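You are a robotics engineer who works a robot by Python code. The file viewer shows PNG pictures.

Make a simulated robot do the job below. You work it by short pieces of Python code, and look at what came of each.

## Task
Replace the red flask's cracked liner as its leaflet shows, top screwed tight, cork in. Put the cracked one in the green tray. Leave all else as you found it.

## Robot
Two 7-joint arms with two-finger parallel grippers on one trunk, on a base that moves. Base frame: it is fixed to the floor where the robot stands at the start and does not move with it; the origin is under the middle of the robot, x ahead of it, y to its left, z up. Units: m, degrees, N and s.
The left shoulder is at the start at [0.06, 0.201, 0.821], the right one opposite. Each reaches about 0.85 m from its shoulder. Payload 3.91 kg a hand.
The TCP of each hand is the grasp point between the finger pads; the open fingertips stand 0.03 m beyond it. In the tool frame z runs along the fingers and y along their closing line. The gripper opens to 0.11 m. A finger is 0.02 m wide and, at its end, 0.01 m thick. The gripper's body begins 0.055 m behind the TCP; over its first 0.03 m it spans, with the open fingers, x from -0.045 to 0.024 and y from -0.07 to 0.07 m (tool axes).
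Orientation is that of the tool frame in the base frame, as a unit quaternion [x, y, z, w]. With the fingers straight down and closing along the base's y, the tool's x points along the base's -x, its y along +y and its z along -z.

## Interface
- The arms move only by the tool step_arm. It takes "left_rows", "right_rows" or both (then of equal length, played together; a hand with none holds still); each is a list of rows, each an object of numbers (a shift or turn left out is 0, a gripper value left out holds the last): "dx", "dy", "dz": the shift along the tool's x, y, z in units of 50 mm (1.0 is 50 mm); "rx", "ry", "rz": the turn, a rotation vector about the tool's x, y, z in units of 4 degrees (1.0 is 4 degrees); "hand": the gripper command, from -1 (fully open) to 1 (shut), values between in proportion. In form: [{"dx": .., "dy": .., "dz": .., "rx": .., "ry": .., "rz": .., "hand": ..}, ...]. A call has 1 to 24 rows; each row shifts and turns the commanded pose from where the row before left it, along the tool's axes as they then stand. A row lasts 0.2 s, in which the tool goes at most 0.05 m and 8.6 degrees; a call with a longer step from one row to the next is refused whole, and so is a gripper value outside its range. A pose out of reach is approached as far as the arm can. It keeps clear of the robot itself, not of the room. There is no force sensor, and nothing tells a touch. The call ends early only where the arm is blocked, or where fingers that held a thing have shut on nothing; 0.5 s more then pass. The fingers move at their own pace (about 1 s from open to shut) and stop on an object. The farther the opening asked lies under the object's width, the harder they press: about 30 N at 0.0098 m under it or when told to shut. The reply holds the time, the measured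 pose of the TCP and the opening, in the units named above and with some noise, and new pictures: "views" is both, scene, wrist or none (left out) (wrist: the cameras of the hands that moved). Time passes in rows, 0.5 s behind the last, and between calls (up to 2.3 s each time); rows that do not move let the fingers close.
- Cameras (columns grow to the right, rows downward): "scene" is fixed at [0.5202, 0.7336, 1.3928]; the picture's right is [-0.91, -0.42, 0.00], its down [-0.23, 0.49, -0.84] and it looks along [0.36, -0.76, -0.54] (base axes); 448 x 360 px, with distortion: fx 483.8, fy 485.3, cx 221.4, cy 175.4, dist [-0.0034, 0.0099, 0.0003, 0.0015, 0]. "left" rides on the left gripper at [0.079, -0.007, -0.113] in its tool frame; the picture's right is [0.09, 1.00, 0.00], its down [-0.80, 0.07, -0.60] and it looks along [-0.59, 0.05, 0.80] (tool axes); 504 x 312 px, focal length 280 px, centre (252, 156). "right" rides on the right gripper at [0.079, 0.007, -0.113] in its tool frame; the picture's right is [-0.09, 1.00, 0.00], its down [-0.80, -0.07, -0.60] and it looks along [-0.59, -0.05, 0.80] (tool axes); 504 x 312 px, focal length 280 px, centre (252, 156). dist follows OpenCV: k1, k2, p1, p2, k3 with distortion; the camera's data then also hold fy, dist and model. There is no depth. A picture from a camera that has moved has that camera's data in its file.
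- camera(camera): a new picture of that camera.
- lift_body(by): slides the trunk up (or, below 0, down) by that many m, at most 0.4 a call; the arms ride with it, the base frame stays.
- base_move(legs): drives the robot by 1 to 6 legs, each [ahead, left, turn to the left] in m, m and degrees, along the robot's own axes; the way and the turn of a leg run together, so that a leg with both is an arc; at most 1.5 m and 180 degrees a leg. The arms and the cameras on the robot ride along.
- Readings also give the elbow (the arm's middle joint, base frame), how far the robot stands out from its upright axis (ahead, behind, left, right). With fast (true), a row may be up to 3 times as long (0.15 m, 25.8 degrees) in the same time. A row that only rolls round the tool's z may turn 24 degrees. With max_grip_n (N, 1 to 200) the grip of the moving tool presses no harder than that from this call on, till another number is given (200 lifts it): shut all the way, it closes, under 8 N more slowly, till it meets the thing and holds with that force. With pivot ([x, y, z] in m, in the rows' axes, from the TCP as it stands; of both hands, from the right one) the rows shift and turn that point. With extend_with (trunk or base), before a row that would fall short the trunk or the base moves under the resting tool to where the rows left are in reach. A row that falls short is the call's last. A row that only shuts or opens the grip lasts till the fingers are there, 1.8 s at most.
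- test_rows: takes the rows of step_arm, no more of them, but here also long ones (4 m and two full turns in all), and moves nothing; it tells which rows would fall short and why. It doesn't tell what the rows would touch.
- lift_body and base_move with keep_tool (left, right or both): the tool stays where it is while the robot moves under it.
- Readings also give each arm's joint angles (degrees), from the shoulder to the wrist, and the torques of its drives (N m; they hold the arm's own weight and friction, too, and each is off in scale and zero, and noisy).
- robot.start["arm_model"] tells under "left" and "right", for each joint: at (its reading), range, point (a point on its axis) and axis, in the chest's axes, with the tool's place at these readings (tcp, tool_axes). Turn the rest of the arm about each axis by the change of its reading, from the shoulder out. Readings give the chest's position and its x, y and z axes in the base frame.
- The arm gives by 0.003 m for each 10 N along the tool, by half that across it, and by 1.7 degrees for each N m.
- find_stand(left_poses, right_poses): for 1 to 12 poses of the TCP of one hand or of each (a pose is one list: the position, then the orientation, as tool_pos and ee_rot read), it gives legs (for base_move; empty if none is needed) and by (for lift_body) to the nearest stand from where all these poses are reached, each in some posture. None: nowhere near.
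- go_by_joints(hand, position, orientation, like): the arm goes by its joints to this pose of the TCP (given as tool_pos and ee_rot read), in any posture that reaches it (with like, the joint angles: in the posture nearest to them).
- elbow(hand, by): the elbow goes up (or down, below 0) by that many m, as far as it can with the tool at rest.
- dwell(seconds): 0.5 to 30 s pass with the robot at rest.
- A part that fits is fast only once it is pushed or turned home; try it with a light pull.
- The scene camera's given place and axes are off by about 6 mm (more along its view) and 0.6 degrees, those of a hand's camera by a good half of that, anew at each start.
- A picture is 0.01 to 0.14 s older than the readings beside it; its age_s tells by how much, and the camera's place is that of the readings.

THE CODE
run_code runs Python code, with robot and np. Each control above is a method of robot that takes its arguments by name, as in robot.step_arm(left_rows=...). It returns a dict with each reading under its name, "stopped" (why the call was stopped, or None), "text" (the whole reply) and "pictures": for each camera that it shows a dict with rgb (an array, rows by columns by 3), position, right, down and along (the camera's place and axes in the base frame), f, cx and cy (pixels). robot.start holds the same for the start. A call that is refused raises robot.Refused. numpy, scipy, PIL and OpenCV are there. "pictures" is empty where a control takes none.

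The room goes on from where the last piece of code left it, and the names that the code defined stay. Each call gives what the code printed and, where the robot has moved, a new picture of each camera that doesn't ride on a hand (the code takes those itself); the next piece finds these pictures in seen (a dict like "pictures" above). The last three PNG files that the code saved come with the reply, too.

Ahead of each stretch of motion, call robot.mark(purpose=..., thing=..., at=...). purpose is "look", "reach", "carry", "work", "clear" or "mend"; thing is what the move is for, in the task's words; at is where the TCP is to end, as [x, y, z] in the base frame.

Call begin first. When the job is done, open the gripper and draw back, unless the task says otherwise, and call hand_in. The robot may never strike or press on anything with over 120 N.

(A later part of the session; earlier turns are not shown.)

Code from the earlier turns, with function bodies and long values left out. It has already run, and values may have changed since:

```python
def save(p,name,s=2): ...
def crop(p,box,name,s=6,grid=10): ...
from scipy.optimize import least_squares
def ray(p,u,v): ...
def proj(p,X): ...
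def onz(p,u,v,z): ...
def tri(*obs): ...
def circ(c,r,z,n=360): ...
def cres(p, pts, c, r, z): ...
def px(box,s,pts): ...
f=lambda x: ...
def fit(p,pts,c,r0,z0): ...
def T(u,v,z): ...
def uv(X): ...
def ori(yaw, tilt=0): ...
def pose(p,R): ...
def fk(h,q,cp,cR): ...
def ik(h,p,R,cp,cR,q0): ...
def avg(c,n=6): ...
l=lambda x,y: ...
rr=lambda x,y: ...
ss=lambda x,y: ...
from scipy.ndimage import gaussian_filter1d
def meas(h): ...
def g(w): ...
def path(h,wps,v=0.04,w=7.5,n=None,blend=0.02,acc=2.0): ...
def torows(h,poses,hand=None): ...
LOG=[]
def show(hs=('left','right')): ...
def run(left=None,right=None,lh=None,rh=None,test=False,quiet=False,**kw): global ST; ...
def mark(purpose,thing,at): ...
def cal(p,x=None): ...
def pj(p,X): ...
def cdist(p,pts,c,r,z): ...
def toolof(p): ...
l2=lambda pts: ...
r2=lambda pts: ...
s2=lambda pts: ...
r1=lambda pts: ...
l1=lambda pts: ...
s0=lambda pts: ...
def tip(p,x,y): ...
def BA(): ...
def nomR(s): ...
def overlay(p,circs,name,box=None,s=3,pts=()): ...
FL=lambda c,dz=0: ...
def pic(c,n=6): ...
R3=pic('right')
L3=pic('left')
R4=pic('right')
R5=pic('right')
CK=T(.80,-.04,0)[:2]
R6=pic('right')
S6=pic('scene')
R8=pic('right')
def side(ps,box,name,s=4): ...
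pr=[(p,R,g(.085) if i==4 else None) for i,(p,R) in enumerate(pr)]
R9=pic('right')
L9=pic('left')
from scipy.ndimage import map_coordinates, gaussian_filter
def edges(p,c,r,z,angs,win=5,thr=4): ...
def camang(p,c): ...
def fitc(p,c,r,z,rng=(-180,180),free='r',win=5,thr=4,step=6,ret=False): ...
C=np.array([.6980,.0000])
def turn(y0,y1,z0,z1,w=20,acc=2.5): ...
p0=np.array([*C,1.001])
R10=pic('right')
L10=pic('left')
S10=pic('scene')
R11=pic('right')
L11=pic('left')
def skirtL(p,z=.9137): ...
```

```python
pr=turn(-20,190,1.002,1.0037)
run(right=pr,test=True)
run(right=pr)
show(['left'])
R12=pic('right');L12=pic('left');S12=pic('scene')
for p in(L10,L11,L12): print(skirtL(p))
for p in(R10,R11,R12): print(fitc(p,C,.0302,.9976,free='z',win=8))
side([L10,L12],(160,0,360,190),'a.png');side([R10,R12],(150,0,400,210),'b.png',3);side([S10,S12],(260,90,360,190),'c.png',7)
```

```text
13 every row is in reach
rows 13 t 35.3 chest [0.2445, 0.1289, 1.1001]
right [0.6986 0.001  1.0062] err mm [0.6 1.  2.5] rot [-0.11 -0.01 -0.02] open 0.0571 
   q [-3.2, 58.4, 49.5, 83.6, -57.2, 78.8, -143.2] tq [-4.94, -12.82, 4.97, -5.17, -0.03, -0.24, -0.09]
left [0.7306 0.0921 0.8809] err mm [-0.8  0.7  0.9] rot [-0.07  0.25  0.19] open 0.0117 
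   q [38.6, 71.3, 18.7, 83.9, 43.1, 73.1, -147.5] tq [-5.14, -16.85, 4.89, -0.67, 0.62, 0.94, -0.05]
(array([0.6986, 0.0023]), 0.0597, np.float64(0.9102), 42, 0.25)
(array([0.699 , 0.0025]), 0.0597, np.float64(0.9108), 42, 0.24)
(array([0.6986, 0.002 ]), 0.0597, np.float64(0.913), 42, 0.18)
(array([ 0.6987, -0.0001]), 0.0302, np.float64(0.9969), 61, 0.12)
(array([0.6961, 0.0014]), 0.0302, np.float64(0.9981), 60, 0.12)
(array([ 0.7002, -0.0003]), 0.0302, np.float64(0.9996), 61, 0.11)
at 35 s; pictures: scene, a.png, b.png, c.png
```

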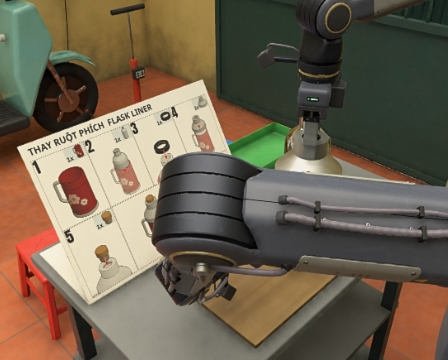

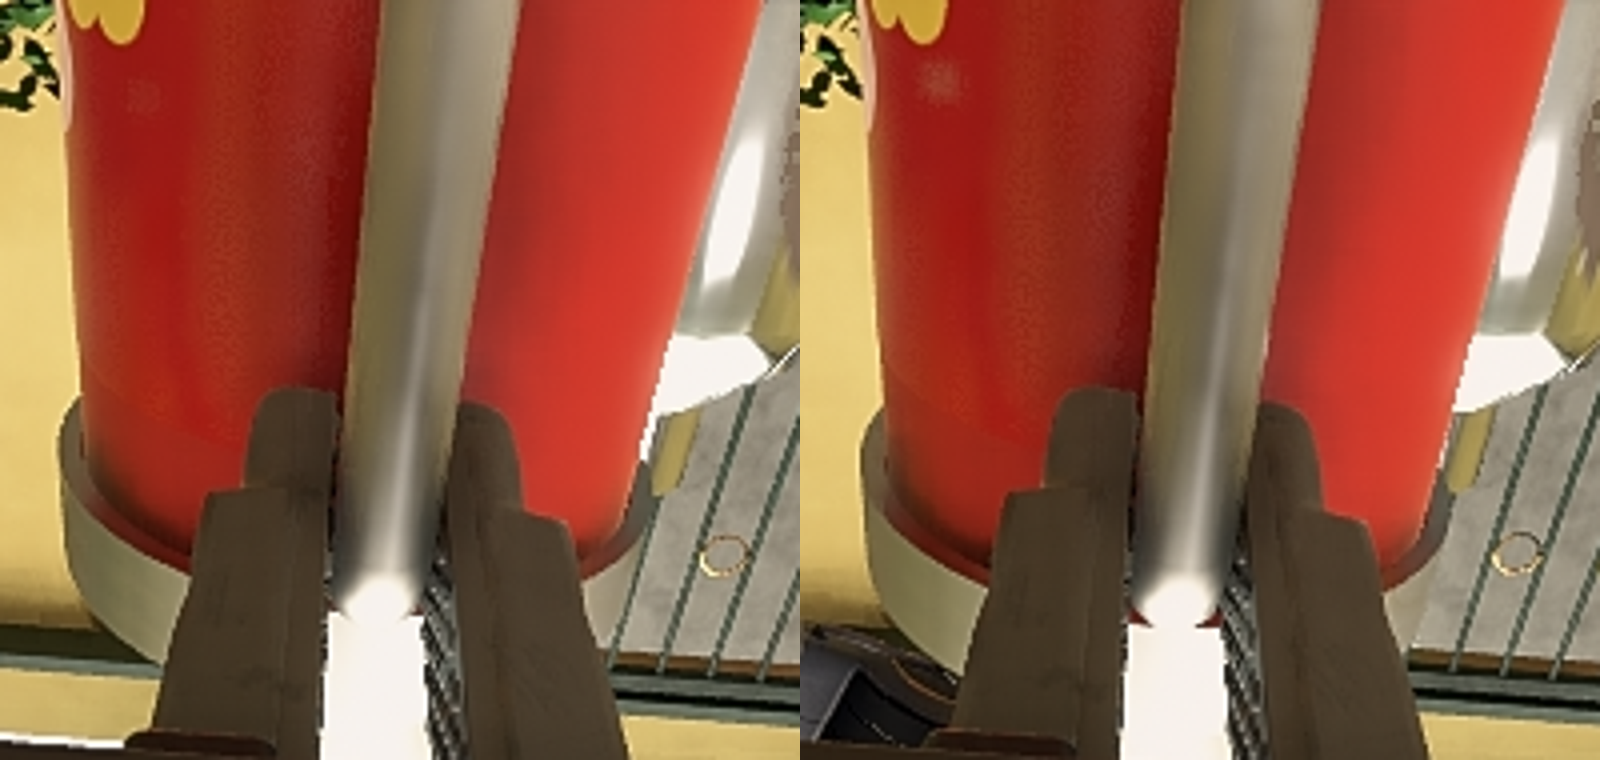

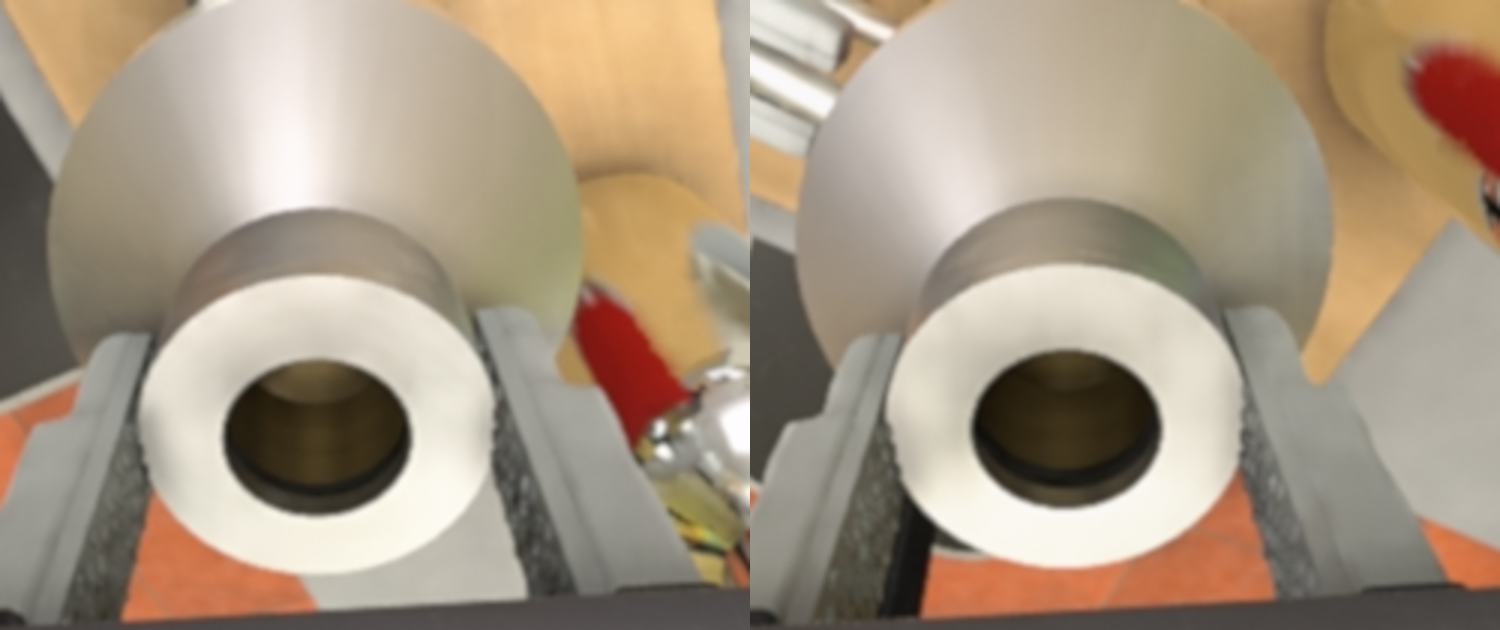

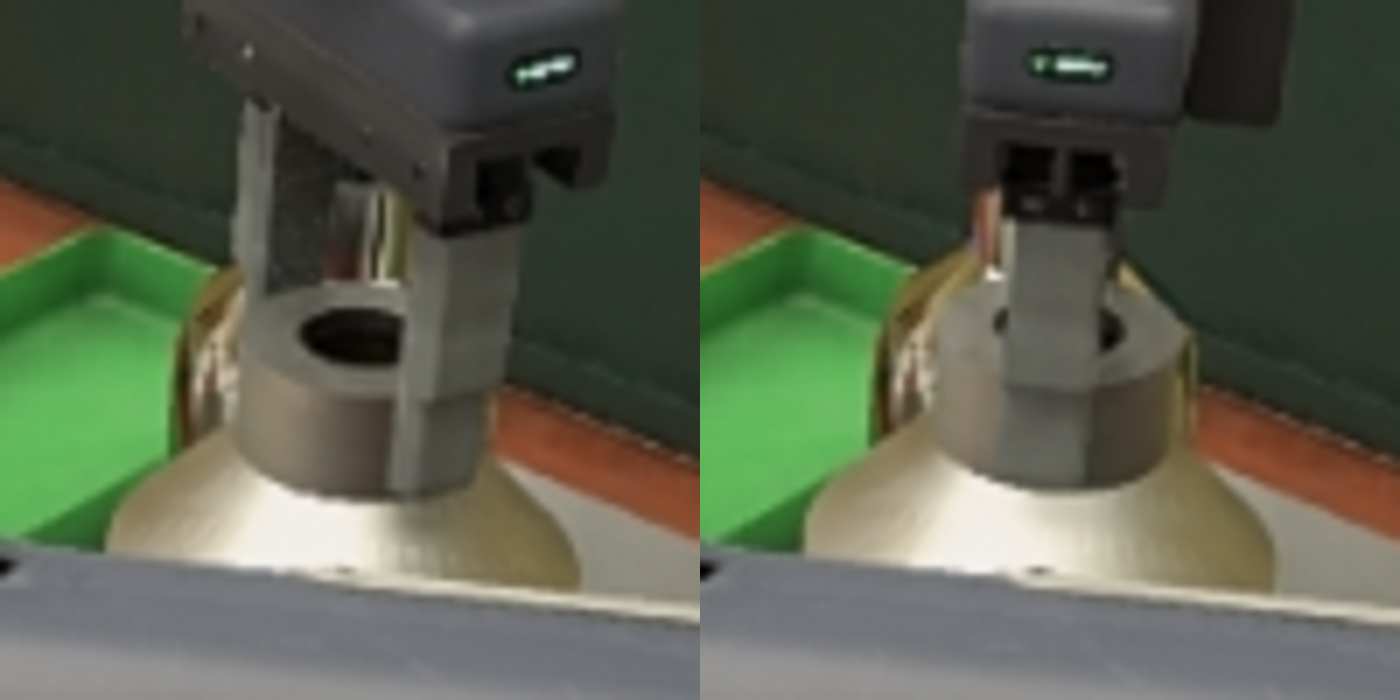

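```python
run(right=path('right',[([*C,1.0077],None)],v=.002,acc=1))
show(['left'])
L13=pic('left');R13=pic('right')
print(skirtL(L13,.915),fitc(R13,C,.0302,1.003,free='z',win=8))
side([L12,L13],(160,0,360,190),'a.png')
```

```text
rows 3 t 36.1 chest [0.245, 0.1289, 1.1]
right [0.6978 0.0014 1.0066] err mm [-0.2  1.4 -1.1] rot [-0.46 -0.04 -0.13] open 0.0571 
   q [-3.5, 58.2, 49.4, 83.7, -57.2, 79.0, -143.0] tq [-5.1, -15.61, 6.33, -6.03, 0.16, -0.05, -0.04]
left [0.7309 0.092  0.8814] err mm [-0.5  0.6  1.4] rot [-0.32  0.17  0.08] open 0.0117 
   q [38.6, 71.3, 18.8, 83.9, 43.0, 73.3, -147.6] tq [-4.96, -17.03, 3.89, -0.73, 0.36, 0.36, 0.04]
(array([0.6988, 0.0022]), 0.0597, np.float64(0.9127), 41, 0.17) (array([ 0.7002, -0.0003]), 0.0302, np.float64(1.0036), 61, 0.11)
at 36 s; pictures: scene, a.png
```

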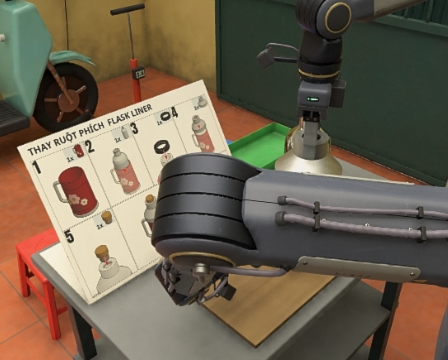

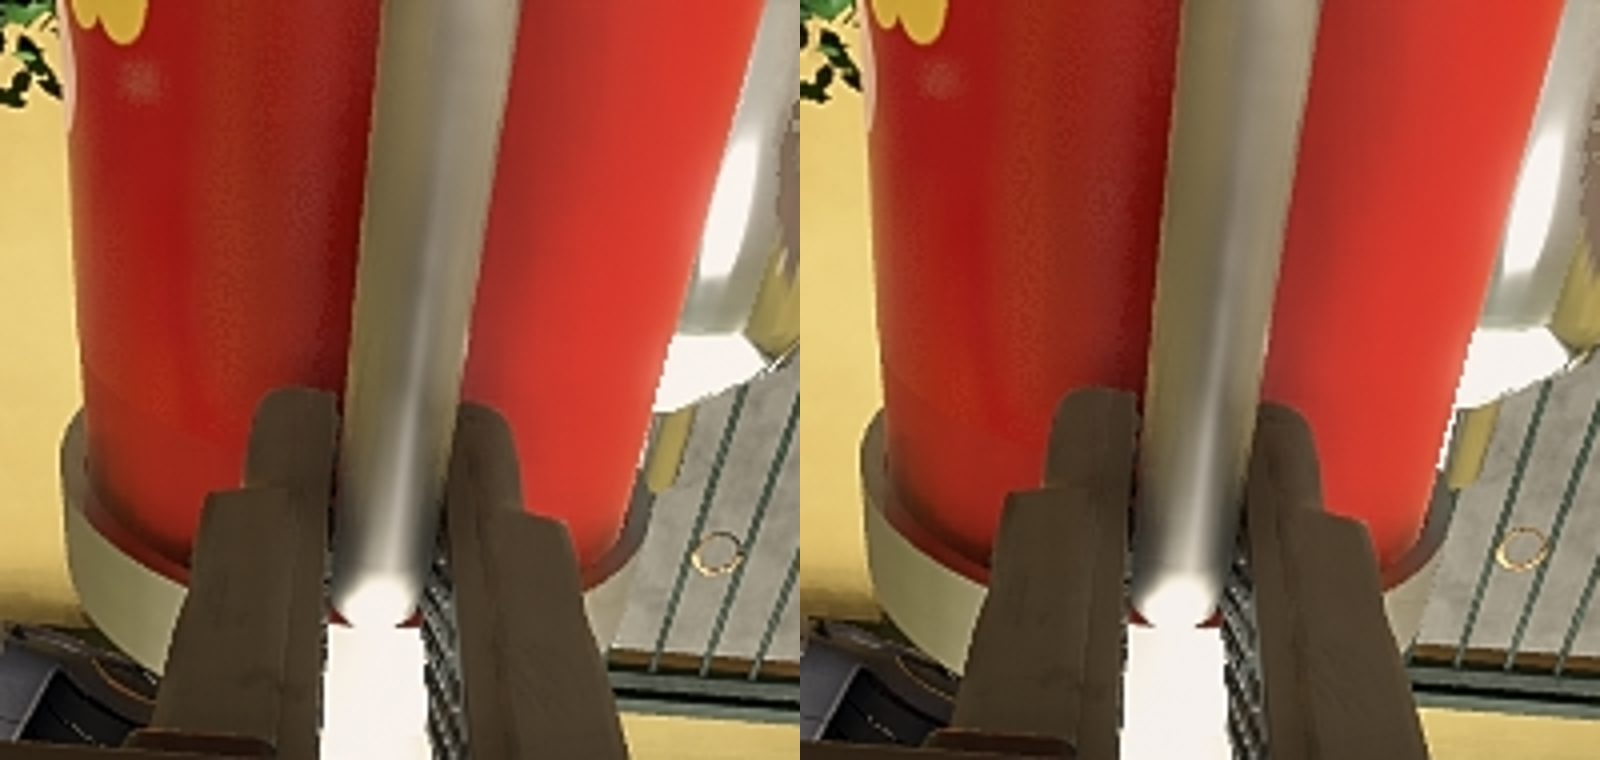

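```python
mark('work','flask top',[*C,1.008])
p0=np.array([*C,1.004])
pr=[(p0,ori(190)),(p0,ori(190),g(.075))]+turn(190,-135,1.004,1.004,w=23)
pr+=[(*pr[-1],1.0)]
run(right=pr)
L14=pic('left');R14=pic('right')
print(skirtL(L14,.913),fitc(R14,C,.0302,1.000,free='z',win=8))
run(right=turn(-135,105,1.004,1.0085))
L15=pic('left');R15=pic('right');show(['left'])
print(skirtL(L15,.916),fitc(R15,C,.0302,1.004,free='z',win=8))
side([L14,L15],(160,0,360,190),'a.png');side([R14,R15],(150,0,400,210),'b.png',3)
```

```text
rows 20 t 41.8 chest [0.2445, 0.1293, 1.0997]
right [0.6991 0.0011 1.007 ] err mm [1.1 1.1 3. ] rot [ 0.11  0.04 -0.33] open 0.0579 
   q [-42.7, 48.3, -16.4, 83.6, -5.7, 59.6, 149.1] tq [-3.44, -11.02, 0.79, -5.61, 0.09, 0.44, 0.05]
(array([0.6989, 0.0024]), 0.0597, np.float64(0.9127), 41, 0.19) (array([0.6996, 0.0006]), 0.0302, np.float64(0.9987), 61, 0.11)
rows 15 t 45.2 chest [0.246, 0.1289, 1.101]
right [0.6974 0.0017 1.0087] err mm [-0.6  1.7  0.2] rot [ 0.09 -0.07 -0.3 ] open 0.0579 
   q [-10.7, 52.3, 35.4, 83.7, -46.2, 71.7, -63.8] tq [-4.55, -15.07, 4.92, -6.65, 0.09, 0.24, 0.03]
left [0.732  0.0914 0.8811] err mm [ 0.6 -0.   1.1] rot [-0.05  0.07  0.03] open 0.0117 
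   q [38.5, 71.2, 18.7, 84.0, 42.9, 73.1, -147.6] tq [-5.05, -18.04, 4.17, -0.72, 0.7, 0.75, 0.1]
(array([0.6989, 0.0026]), 0.0597, np.float64(0.9146), 41, 0.2) (array([ 0.6978, -0.0017]), 0.0302, np.float64(1.0033), 61, 0.09)
at 45 s; pictures: scene, a.png, b.png
```

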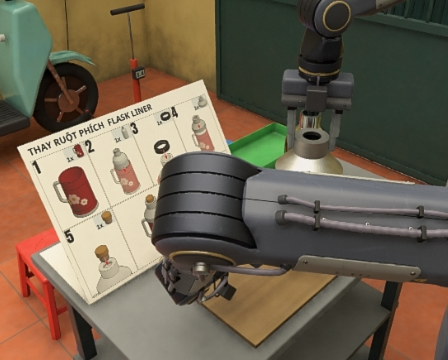

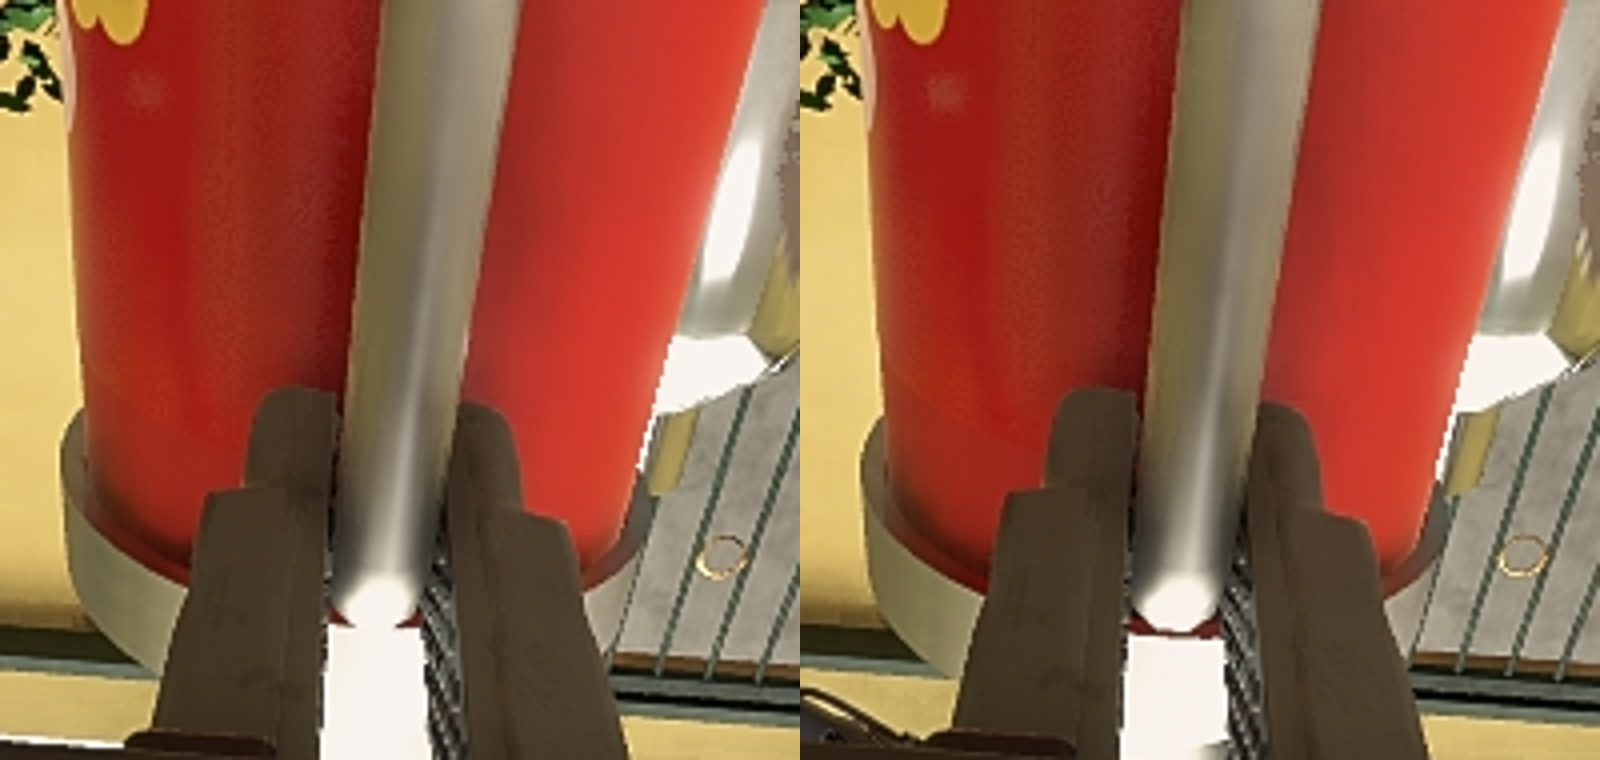

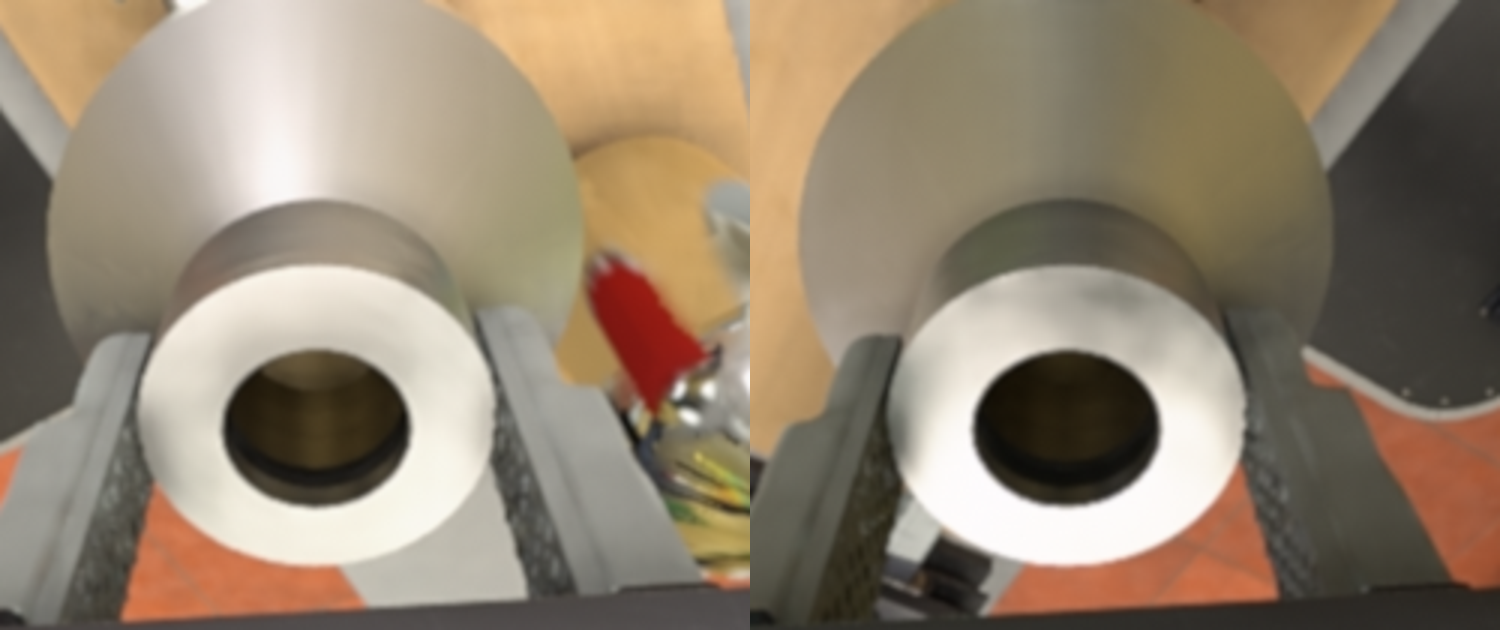

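```python
pr=turn(105,200,1.0085,1.010); run(right=pr,test=True); run(right=pr)
L16=pic('left');R16=pic('right');show(['left'])
print(skirtL(L16,.916),fitc(R16,C,.0302,1.004,free='z',win=8))
side([L15,L16],(160,0,360,190),'a.png')
```

```text
8 every row is in reach
rows 8 t 47.2 chest [0.2461, 0.1288, 1.1005]
right [0.6977 0.0001 1.0106] err mm [-0.3  0.1  0.6] rot [-0.32 -0.17 -0.3 ] open 0.0578 
   q [-2.5, 58.6, 51.5, 83.8, -58.3, 80.1, -152.3] tq [-4.75, -16.29, 6.81, -6.07, 0.11, 0.14, -0.15]
left [0.7301 0.0916 0.8819] err mm [-1.3  0.2  1.9] rot [-0.25 -0.07 -0.04] open 0.0117 
   q [38.5, 71.1, 18.8, 84.1, 42.9, 73.1, -147.7] tq [-4.17, -16.88, 3.69, -0.9, 0.51, 0.23, 0.19]
(array([0.6992, 0.0029]), 0.0597, np.float64(0.9151), 42, 0.21) (array([ 0.6996, -0.0001]), 0.0302, np.float64(1.0046), 61, 0.09)
at 47 s; pictures: scene, a.png
```

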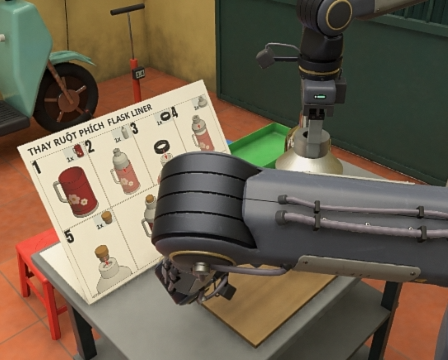

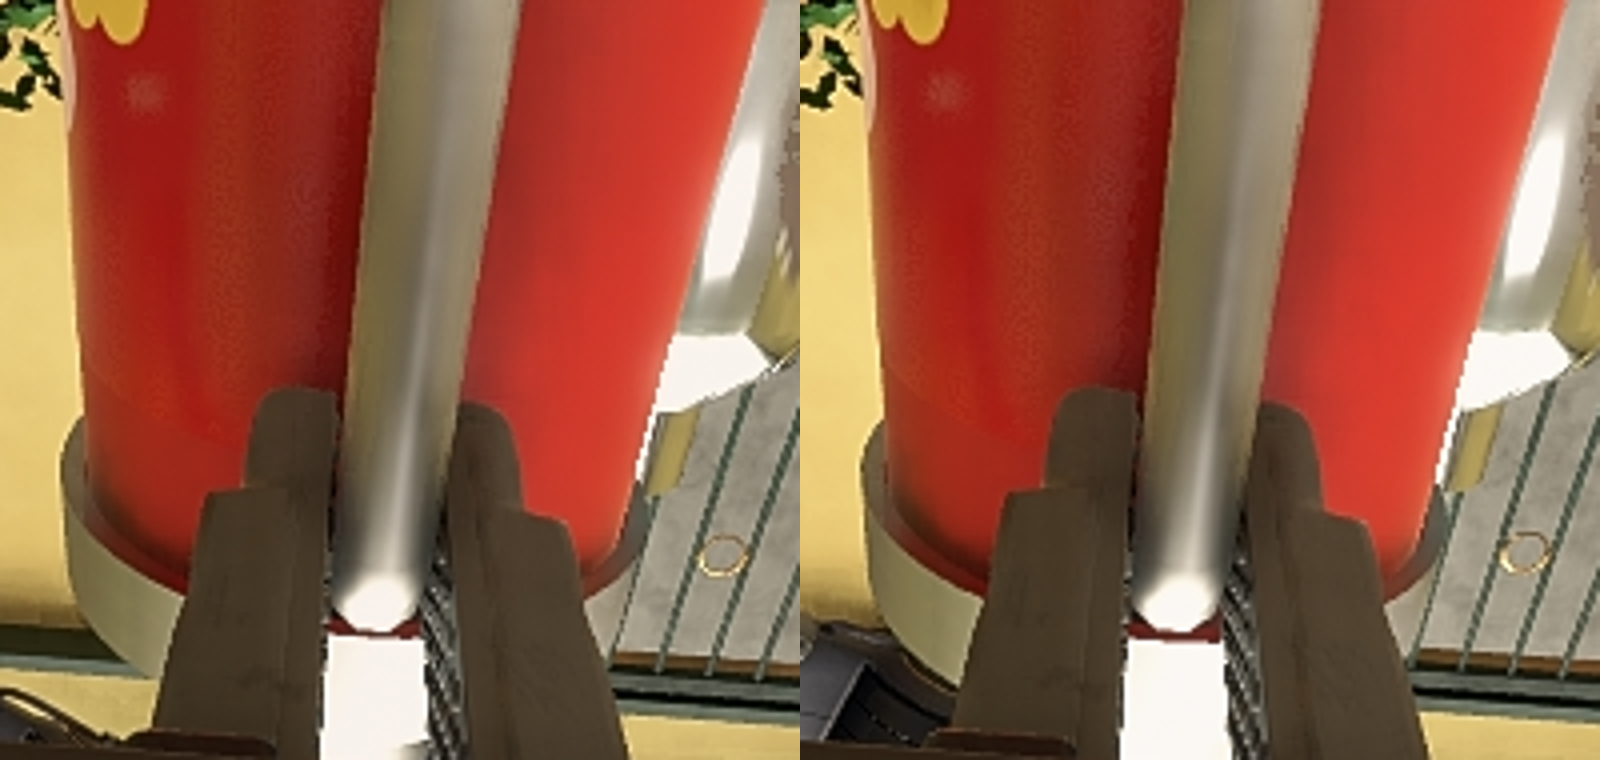

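```python
mark('work','flask top',[*C,1.0105])
p0=np.array([*C,1.0065])
pr=[(p0,ori(200)),(p0,ori(200),g(.075))]+turn(200,-135,1.0065,1.0065,w=23)
pr+=[(*pr[-1],1.0)]
run(right=pr)
L17=pic('left');R17=pic('right')
print(skirtL(L17,.915),fitc(R17,C,.0302,1.002,free='z',win=8))
run(right=turn(-135,-20,1.0065,1.0105))
L18=pic('left');R18=pic('right');show(['left'])
print(skirtL(L18,.917),fitc(R18,C,.0302,1.006,free='z',win=8))
side([L17,L18],(160,0,360,190),'a.png');side([R17,R18],(150,0,400,210),'b.png',3)
```

```text
rows 21 t 53.0 chest [0.2456, 0.1292, 1.1014]
right [0.6987 0.0005 1.009 ] err mm [0.7 0.5 2.5] rot [ 0.11  0.04 -0.23] open 0.0572 
   q [-42.8, 48.3, -16.6, 83.3, -5.4, 60.0, 148.9] tq [-3.51, -10.76, 0.39, -5.99, -0.01, 0.49, 0.07]
(array([0.6987, 0.0021]), 0.0597, np.float64(0.9156), 41, 0.12) (array([0.6993, 0.0005]), 0.0302, np.float64(1.001), 61, 0.11)
rows 9 t 55.3 chest [0.2456, 0.1305, 1.0991]
right [0.6979 0.0016 1.0105] err mm [-0.1  1.6  0. ] rot [-0.27 -0.19  0.08] open 0.0572 
   q [-26.5, 47.2, 9.7, 83.6, -26.9, 63.9, 48.9] tq [-4.89, -15.63, 3.36, -9.27, 0.42, 0.28, -0.01]
left [0.7307 0.0914 0.8817] err mm [-0.7 -0.   1.7] rot [-0.    0.   -0.15] open 0.0117 
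   q [38.4, 71.0, 18.7, 84.0, 42.8, 73.1, -147.6] tq [-4.57, -16.6, 4.29, -1.29, 0.85, 0.37, 0.25]
(array([0.6994, 0.0032]), 0.0597, np.float64(0.9159), 40, 0.18) (array([0.6968, 0.0011]), 0.0302, np.float64(1.0055), 61, 0.13)
at 55 s; pictures: scene, a.png, b.png
```

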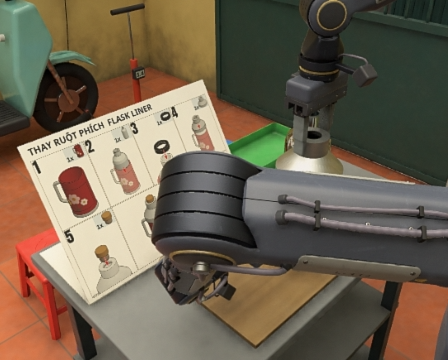

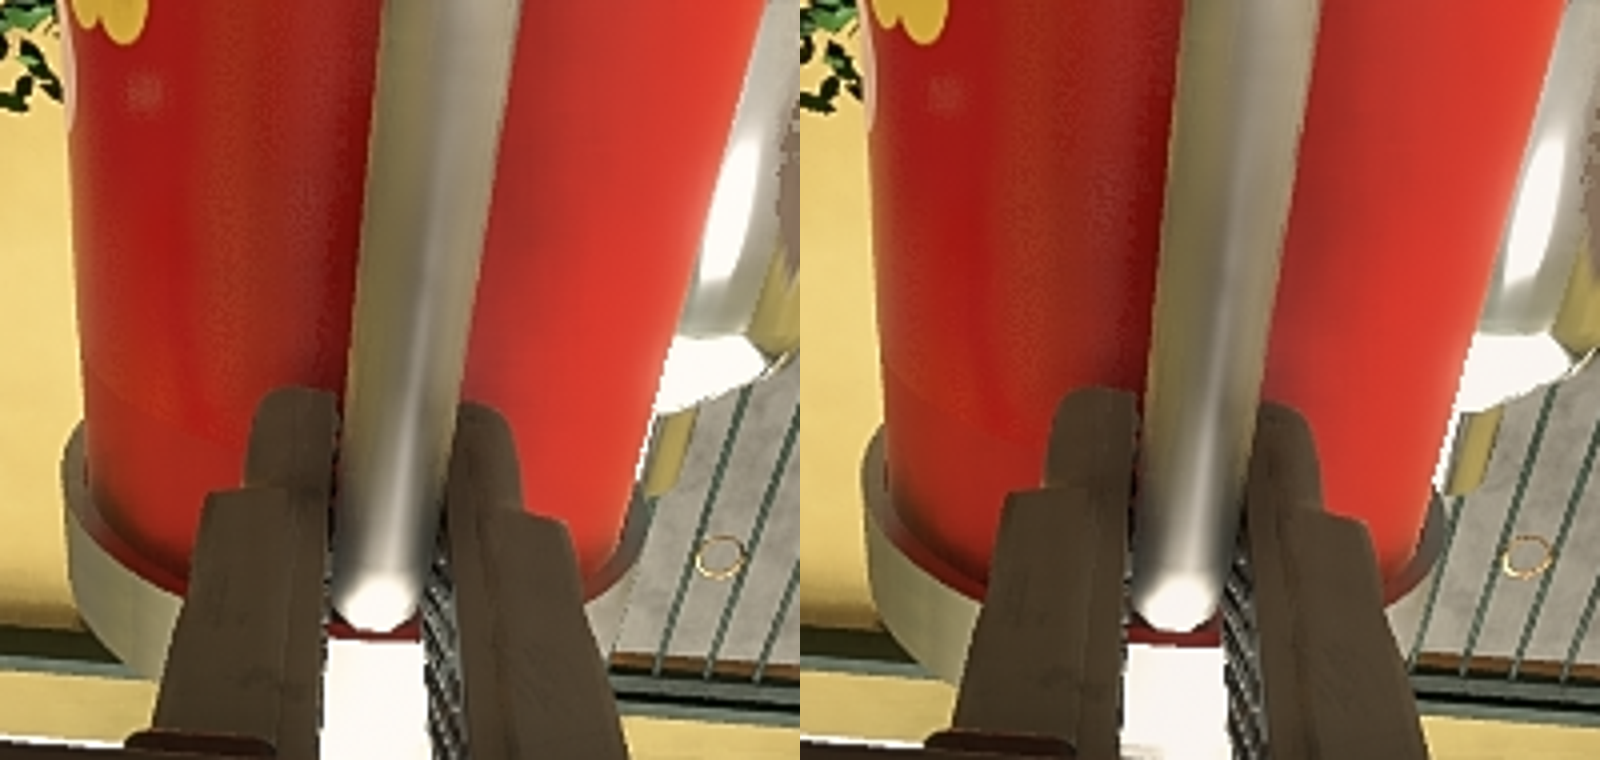

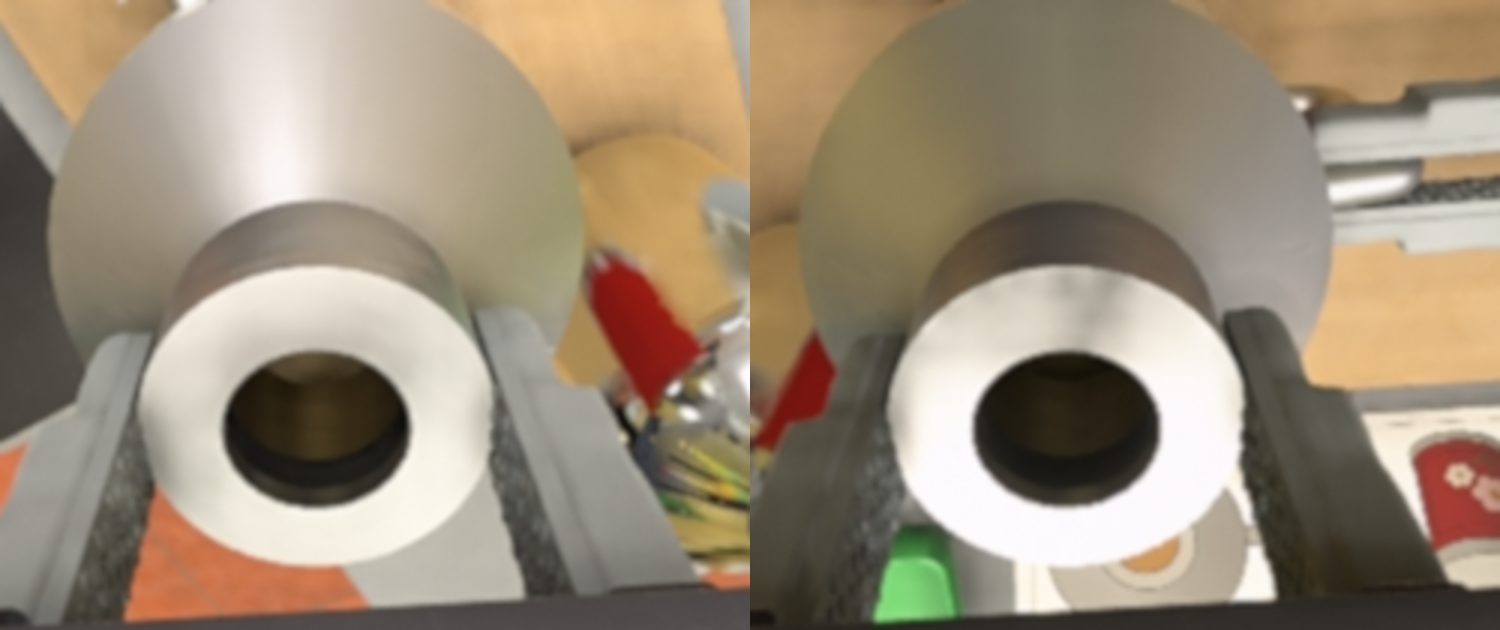

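```python
def gapL(p):
    a=p['rgb'][140:185,243:263,2].astype(float); out=[]
    for col in a.T[[0,1,-2,-1]]:
        i=np.where(col<140)[0]
        if len(i) and i[-1]<len(col)-1: i=i[-1]; out.append(140+i+(140-col[i])/(col[i+1]-col[i]))
    return np.round(np.mean(out),2) if out else None
run(right=turn(-20,120,1.0105,1.0117))
L19=pic('left');R19=pic('right');show(['left'])
print(skirtL(L19,.918),fitc(R19,C,.0302,1.006,free='z',win=8))
print([gapL(p) for p in(L10,L11,L12,L13,L14,L15,L16,L17,L18,L19)])
side([L18,L19],(160,0,360,190),'a.png')
```

```text
rows 10 t 57.8 chest [0.2451, 0.1304, 1.0992]
right [0.6972 0.0001 1.0155] err mm [-0.8  0.1  3.8] rot [-0.   -0.    0.16] open 0.0572 
   q [-9.1, 53.0, 38.6, 83.1, -47.9, 74.0, -78.4] tq [-4.5, -12.36, 3.7, -6.0, -0.06, -0.05, 0.04]
left [0.7307 0.0909 0.8812] err mm [-0.7 -0.5  1.2] rot [-0.01  0.29  0.26] open 0.0117 
   q [38.5, 71.2, 18.7, 84.0, 43.0, 73.0, -147.4] tq [-4.28, -17.07, 4.05, -0.81, 0.45, 0.61, 0.02]
(array([0.6984, 0.0025]), 0.0597, np.float64(0.9201), 41, 0.17) (array([ 0.6981, -0.0015]), 0.0302, np.float64(1.0063), 61, 0.15)
[np.float64(150.05), np.float64(150.91), np.float64(156.07), np.float64(156.16), np.float64(156.12), np.float64(158.9), np.float64(159.73), np.float64(159.63), np.float64(160.98), np.float64(165.11)]
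at 58 s; pictures: scene, a.png
```

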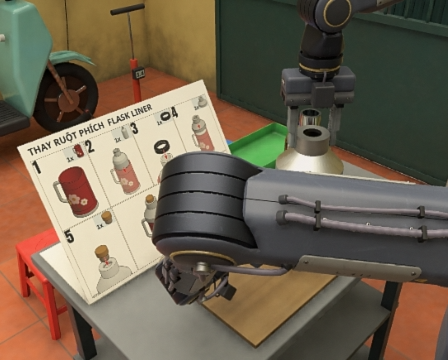

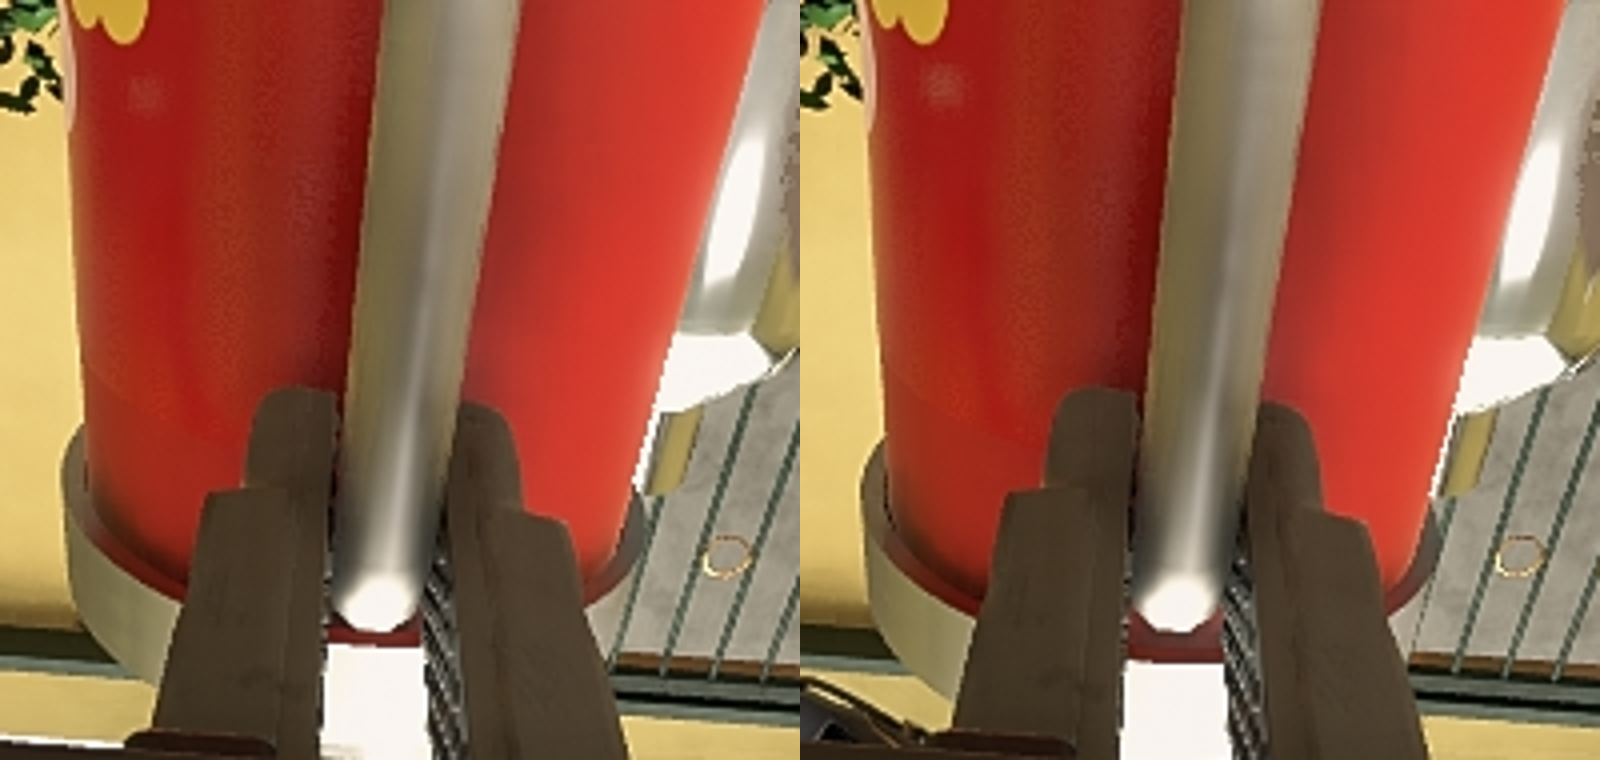

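```python
TP=T(.685,-.025,0)[:2]
mark('carry','flask top',[*TP,.832])
run(right=path('right',[([*C,1.035],None,.01),([*C,1.108],ori(105),.025)],blend=0))
L20=pic('left');R20=pic('right');S20=pic('scene')
crop(S20,(255,50,375,190),'a.png',8);save(L20,'b.png');save(R20,'c.png')
```

```text
rows 8 t 59.7 chest [0.2454, 0.1288, 1.1006]
right [0.6969 0.0009 1.1123] err mm [-1.1  0.9  4.3] rot [ 0.07  0.09 -0.05] open 0.0572 
   q [-13.1, 46.5, 40.2, 74.3, -41.5, 86.2, -67.9] tq [-3.92, -12.08, 3.44, -6.7, -0.01, -0.05, 0.0]
at 60 s; pictures: scene, a.png, b.png, c.png
```

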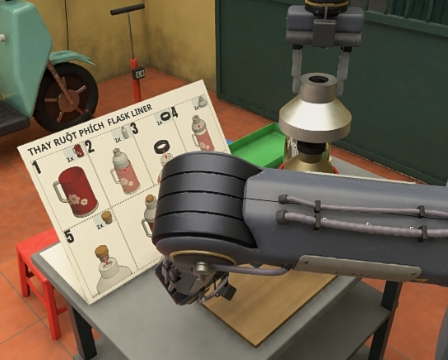

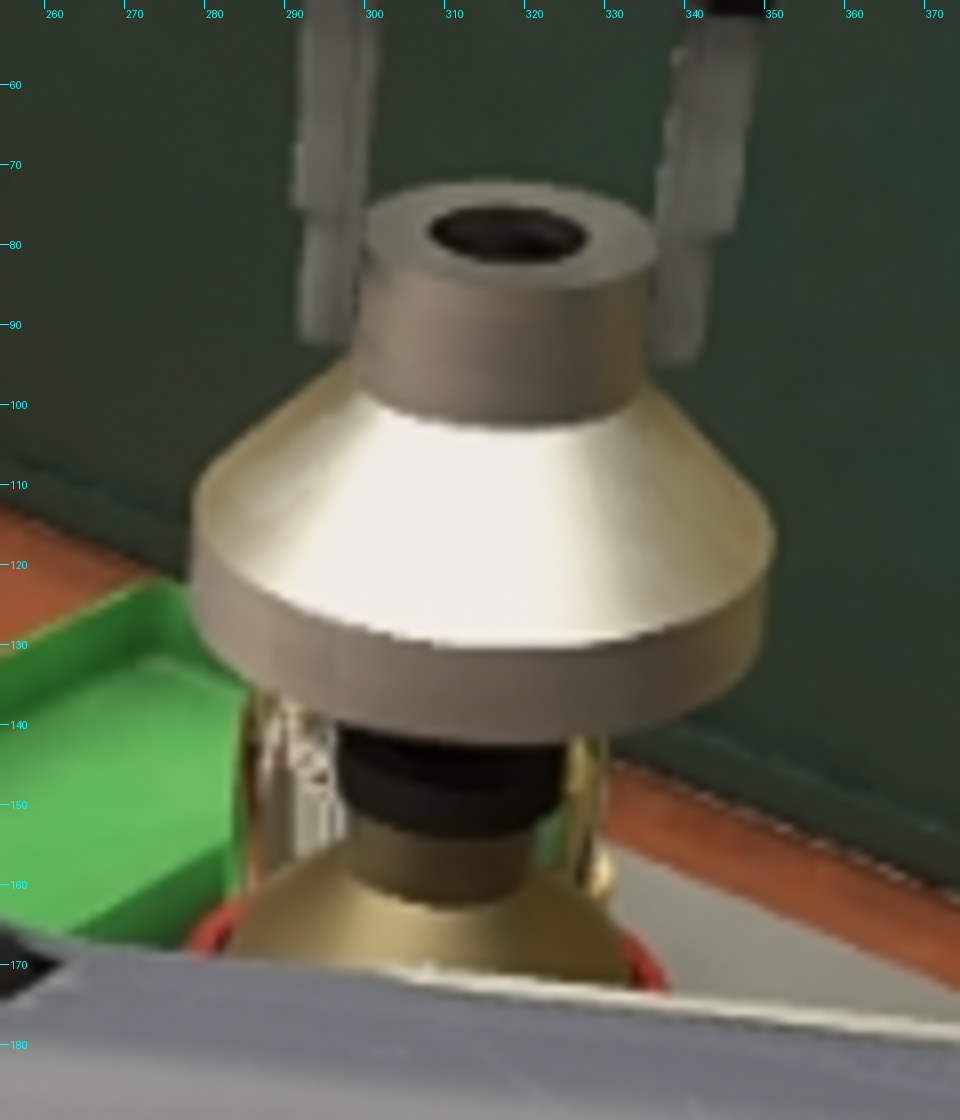

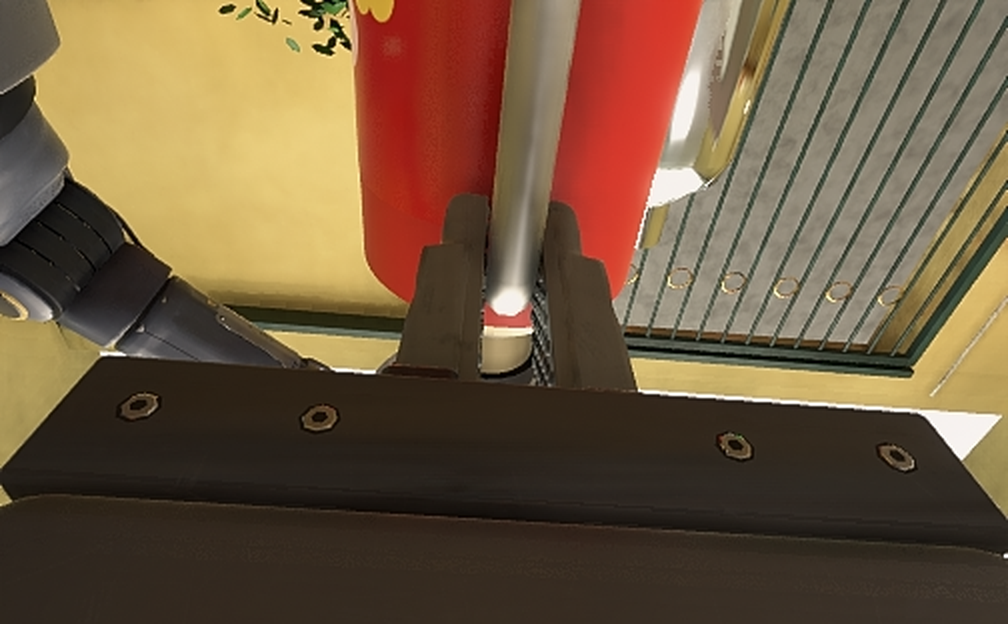

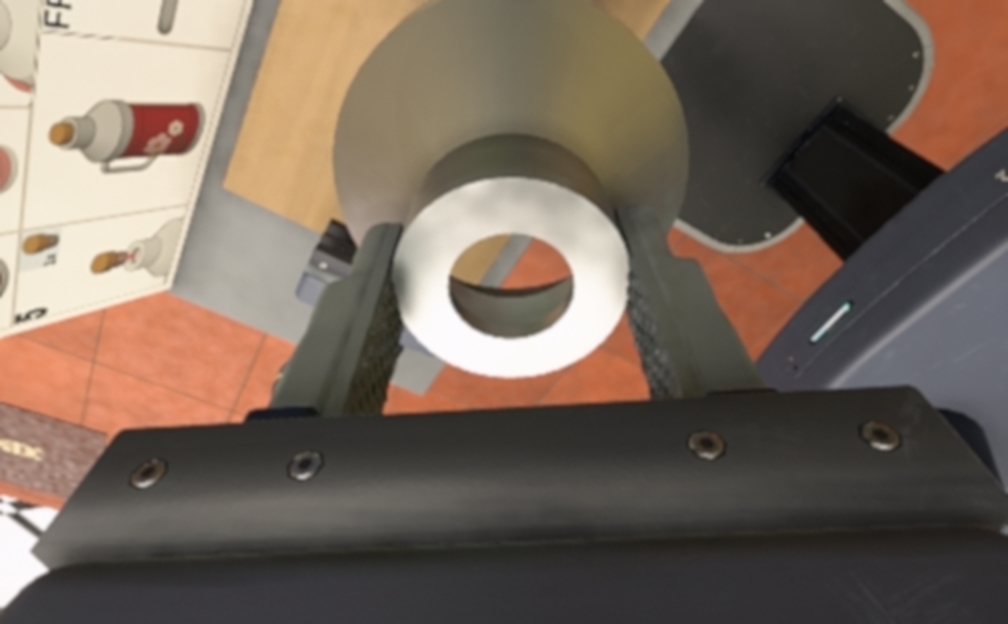

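```python
print(fitc(S6,C,.0302,.9976,(-80,80),'z',3),fitc(S6,C,.0297,.968,(-80,80),'z',3))
print(fitc(S20,C,.0297,1.075,(-80,80),'z',3),fitc(S20,C,.0598,1.043,(-120,120),'z',3),fitc(S20,C,.0159,1.105,free='r',win=3),fitc(S6,C,.0159,.9976,free='r',win=3))
for p in(R3,R4,R5,R6,R8,R9,R10,R12,R14,R17,R19,R20): print(((p['rep'][0]-p['tool'][0])*1000).round(1))
overlay(S20,FL(C,.1052),'a.png',(255,50,375,190),8)
print(LOG[-1]['text'])
```

```text
(array([0.6973, 0.0004]), 0.0302, np.float64(0.9972), 26, 0.06) (array([0.6951, 0.0097]), 0.0297, np.float64(0.973), 27, 0.08)
(array([0.6958, 0.0005]), 0.0297, np.float64(1.0753), 27, 0.11) (array([0.6945, 0.0059]), 0.0598, np.float64(1.0456), 41, 0.12) (array([0.6958, 0.0004]), np.float64(0.0157), 1.105, 61, 0.07) (array([0.697 , 0.0009]), np.float64(0.0157), 0.9976, 61, 0.09)
[-1.8 -0.6  0.5]
[-0.7 -0.8  0.5]
[-0.9  1.2  1.4]
[0.3 1.9 1.2]
[ 0.9  2.3 -1.3]
[-0.6 -0.2  0.1]
[-1.4  1.8  1.7]
[-0.5  1.1  1.5]
[-0.1  0.1  1.1]
[0.5 0.1 2.6]
[-1.2  1.   2. ]
[-1.9  0.6  2. ]
time_s: 59.7
left_tool_pos: [0.7308, 0.0909, 0.8812]
left_ee_rot: [-0.578, -0.407, 0.58, -0.405]
left_opening: 0.0117
left_joint angles: [38.5, 71.3, 18.6, 83.9, 43.0, 73.0, -147.4]
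left_joint torques: [-4.25, -16.98, 3.7, -0.6, 0.46, 0.65, 0.02]
left_elbow: [0.6817, 0.4246, 1.1348]
right_tool_pos: [0.6969, 0.0009, 1.1123]
right_ee_rot: [0.793, -0.609, -0.001, 0.0]
right_opening: 0.0572
right_joint angles: [-13.1, 46.5, 40.2, 74.3, -41.5, 86.2, -67.9]
right_joint torques: [-3.92, -12.08, 3.44, -6.7, -0.01, -0.05, 0.0]
right_elbow: [0.4451, -0.1866, 1.3387]
right joints allow a turn about the tool's z of: [300.0, -110.0]
trunk travel left (down, up): [-0.544, 0.046]
robot x, y, heading: [0.2415, 0.1314, -19.9]
stands out: [0.532, 0.287, 0.504, 0.304]
chest position: [0.2454, 0.1288, 1.1006]
chest axes: [[0.9406, -0.3394, -0.0022], [0.3394, 0.9406, -0.0007], [0.0023, -0.0001, 1.0]]
at 60 s; pictures: a.png
```

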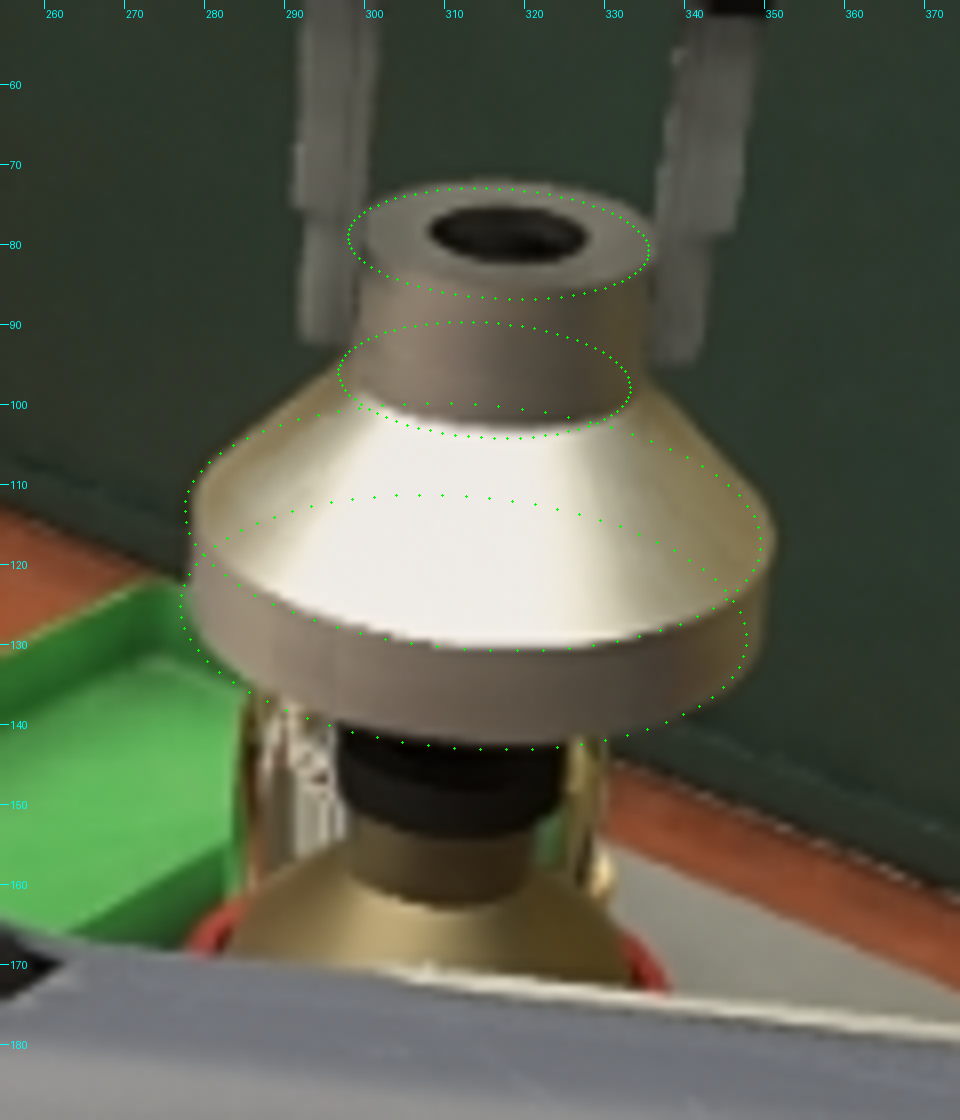

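```python
pr=path('right',[(T(.675,.04,1.10),ori(62)),([*TP,1.03],ori(42)),([*TP,.85],ori(10)),([*TP,.830],None,.009)],blend=.045)
run(right=pr,test=True);run(right=pr)
R21=pic('right');S21=pic('scene');L21=pic('left')
crop(S21,(265,95,355,185),'a.png',11);save(R21,'b.png')
```

```text
18 every row is in reach
rows 18 t 63.5 chest [0.2446, 0.1278, 1.0992]
right [ 0.6353 -0.2563  0.8311] err mm [0.2 1.5 1.1] rot [0.08 0.35 0.33] open 0.0572 
   q [11.8, 52.0, 7.9, 93.9, -42.8, 40.4, -2.5] tq [-3.84, -13.18, 2.41, -4.7, -0.06, -0.08, -0.02]
at 64 s; pictures: scene, a.png, b.png
```

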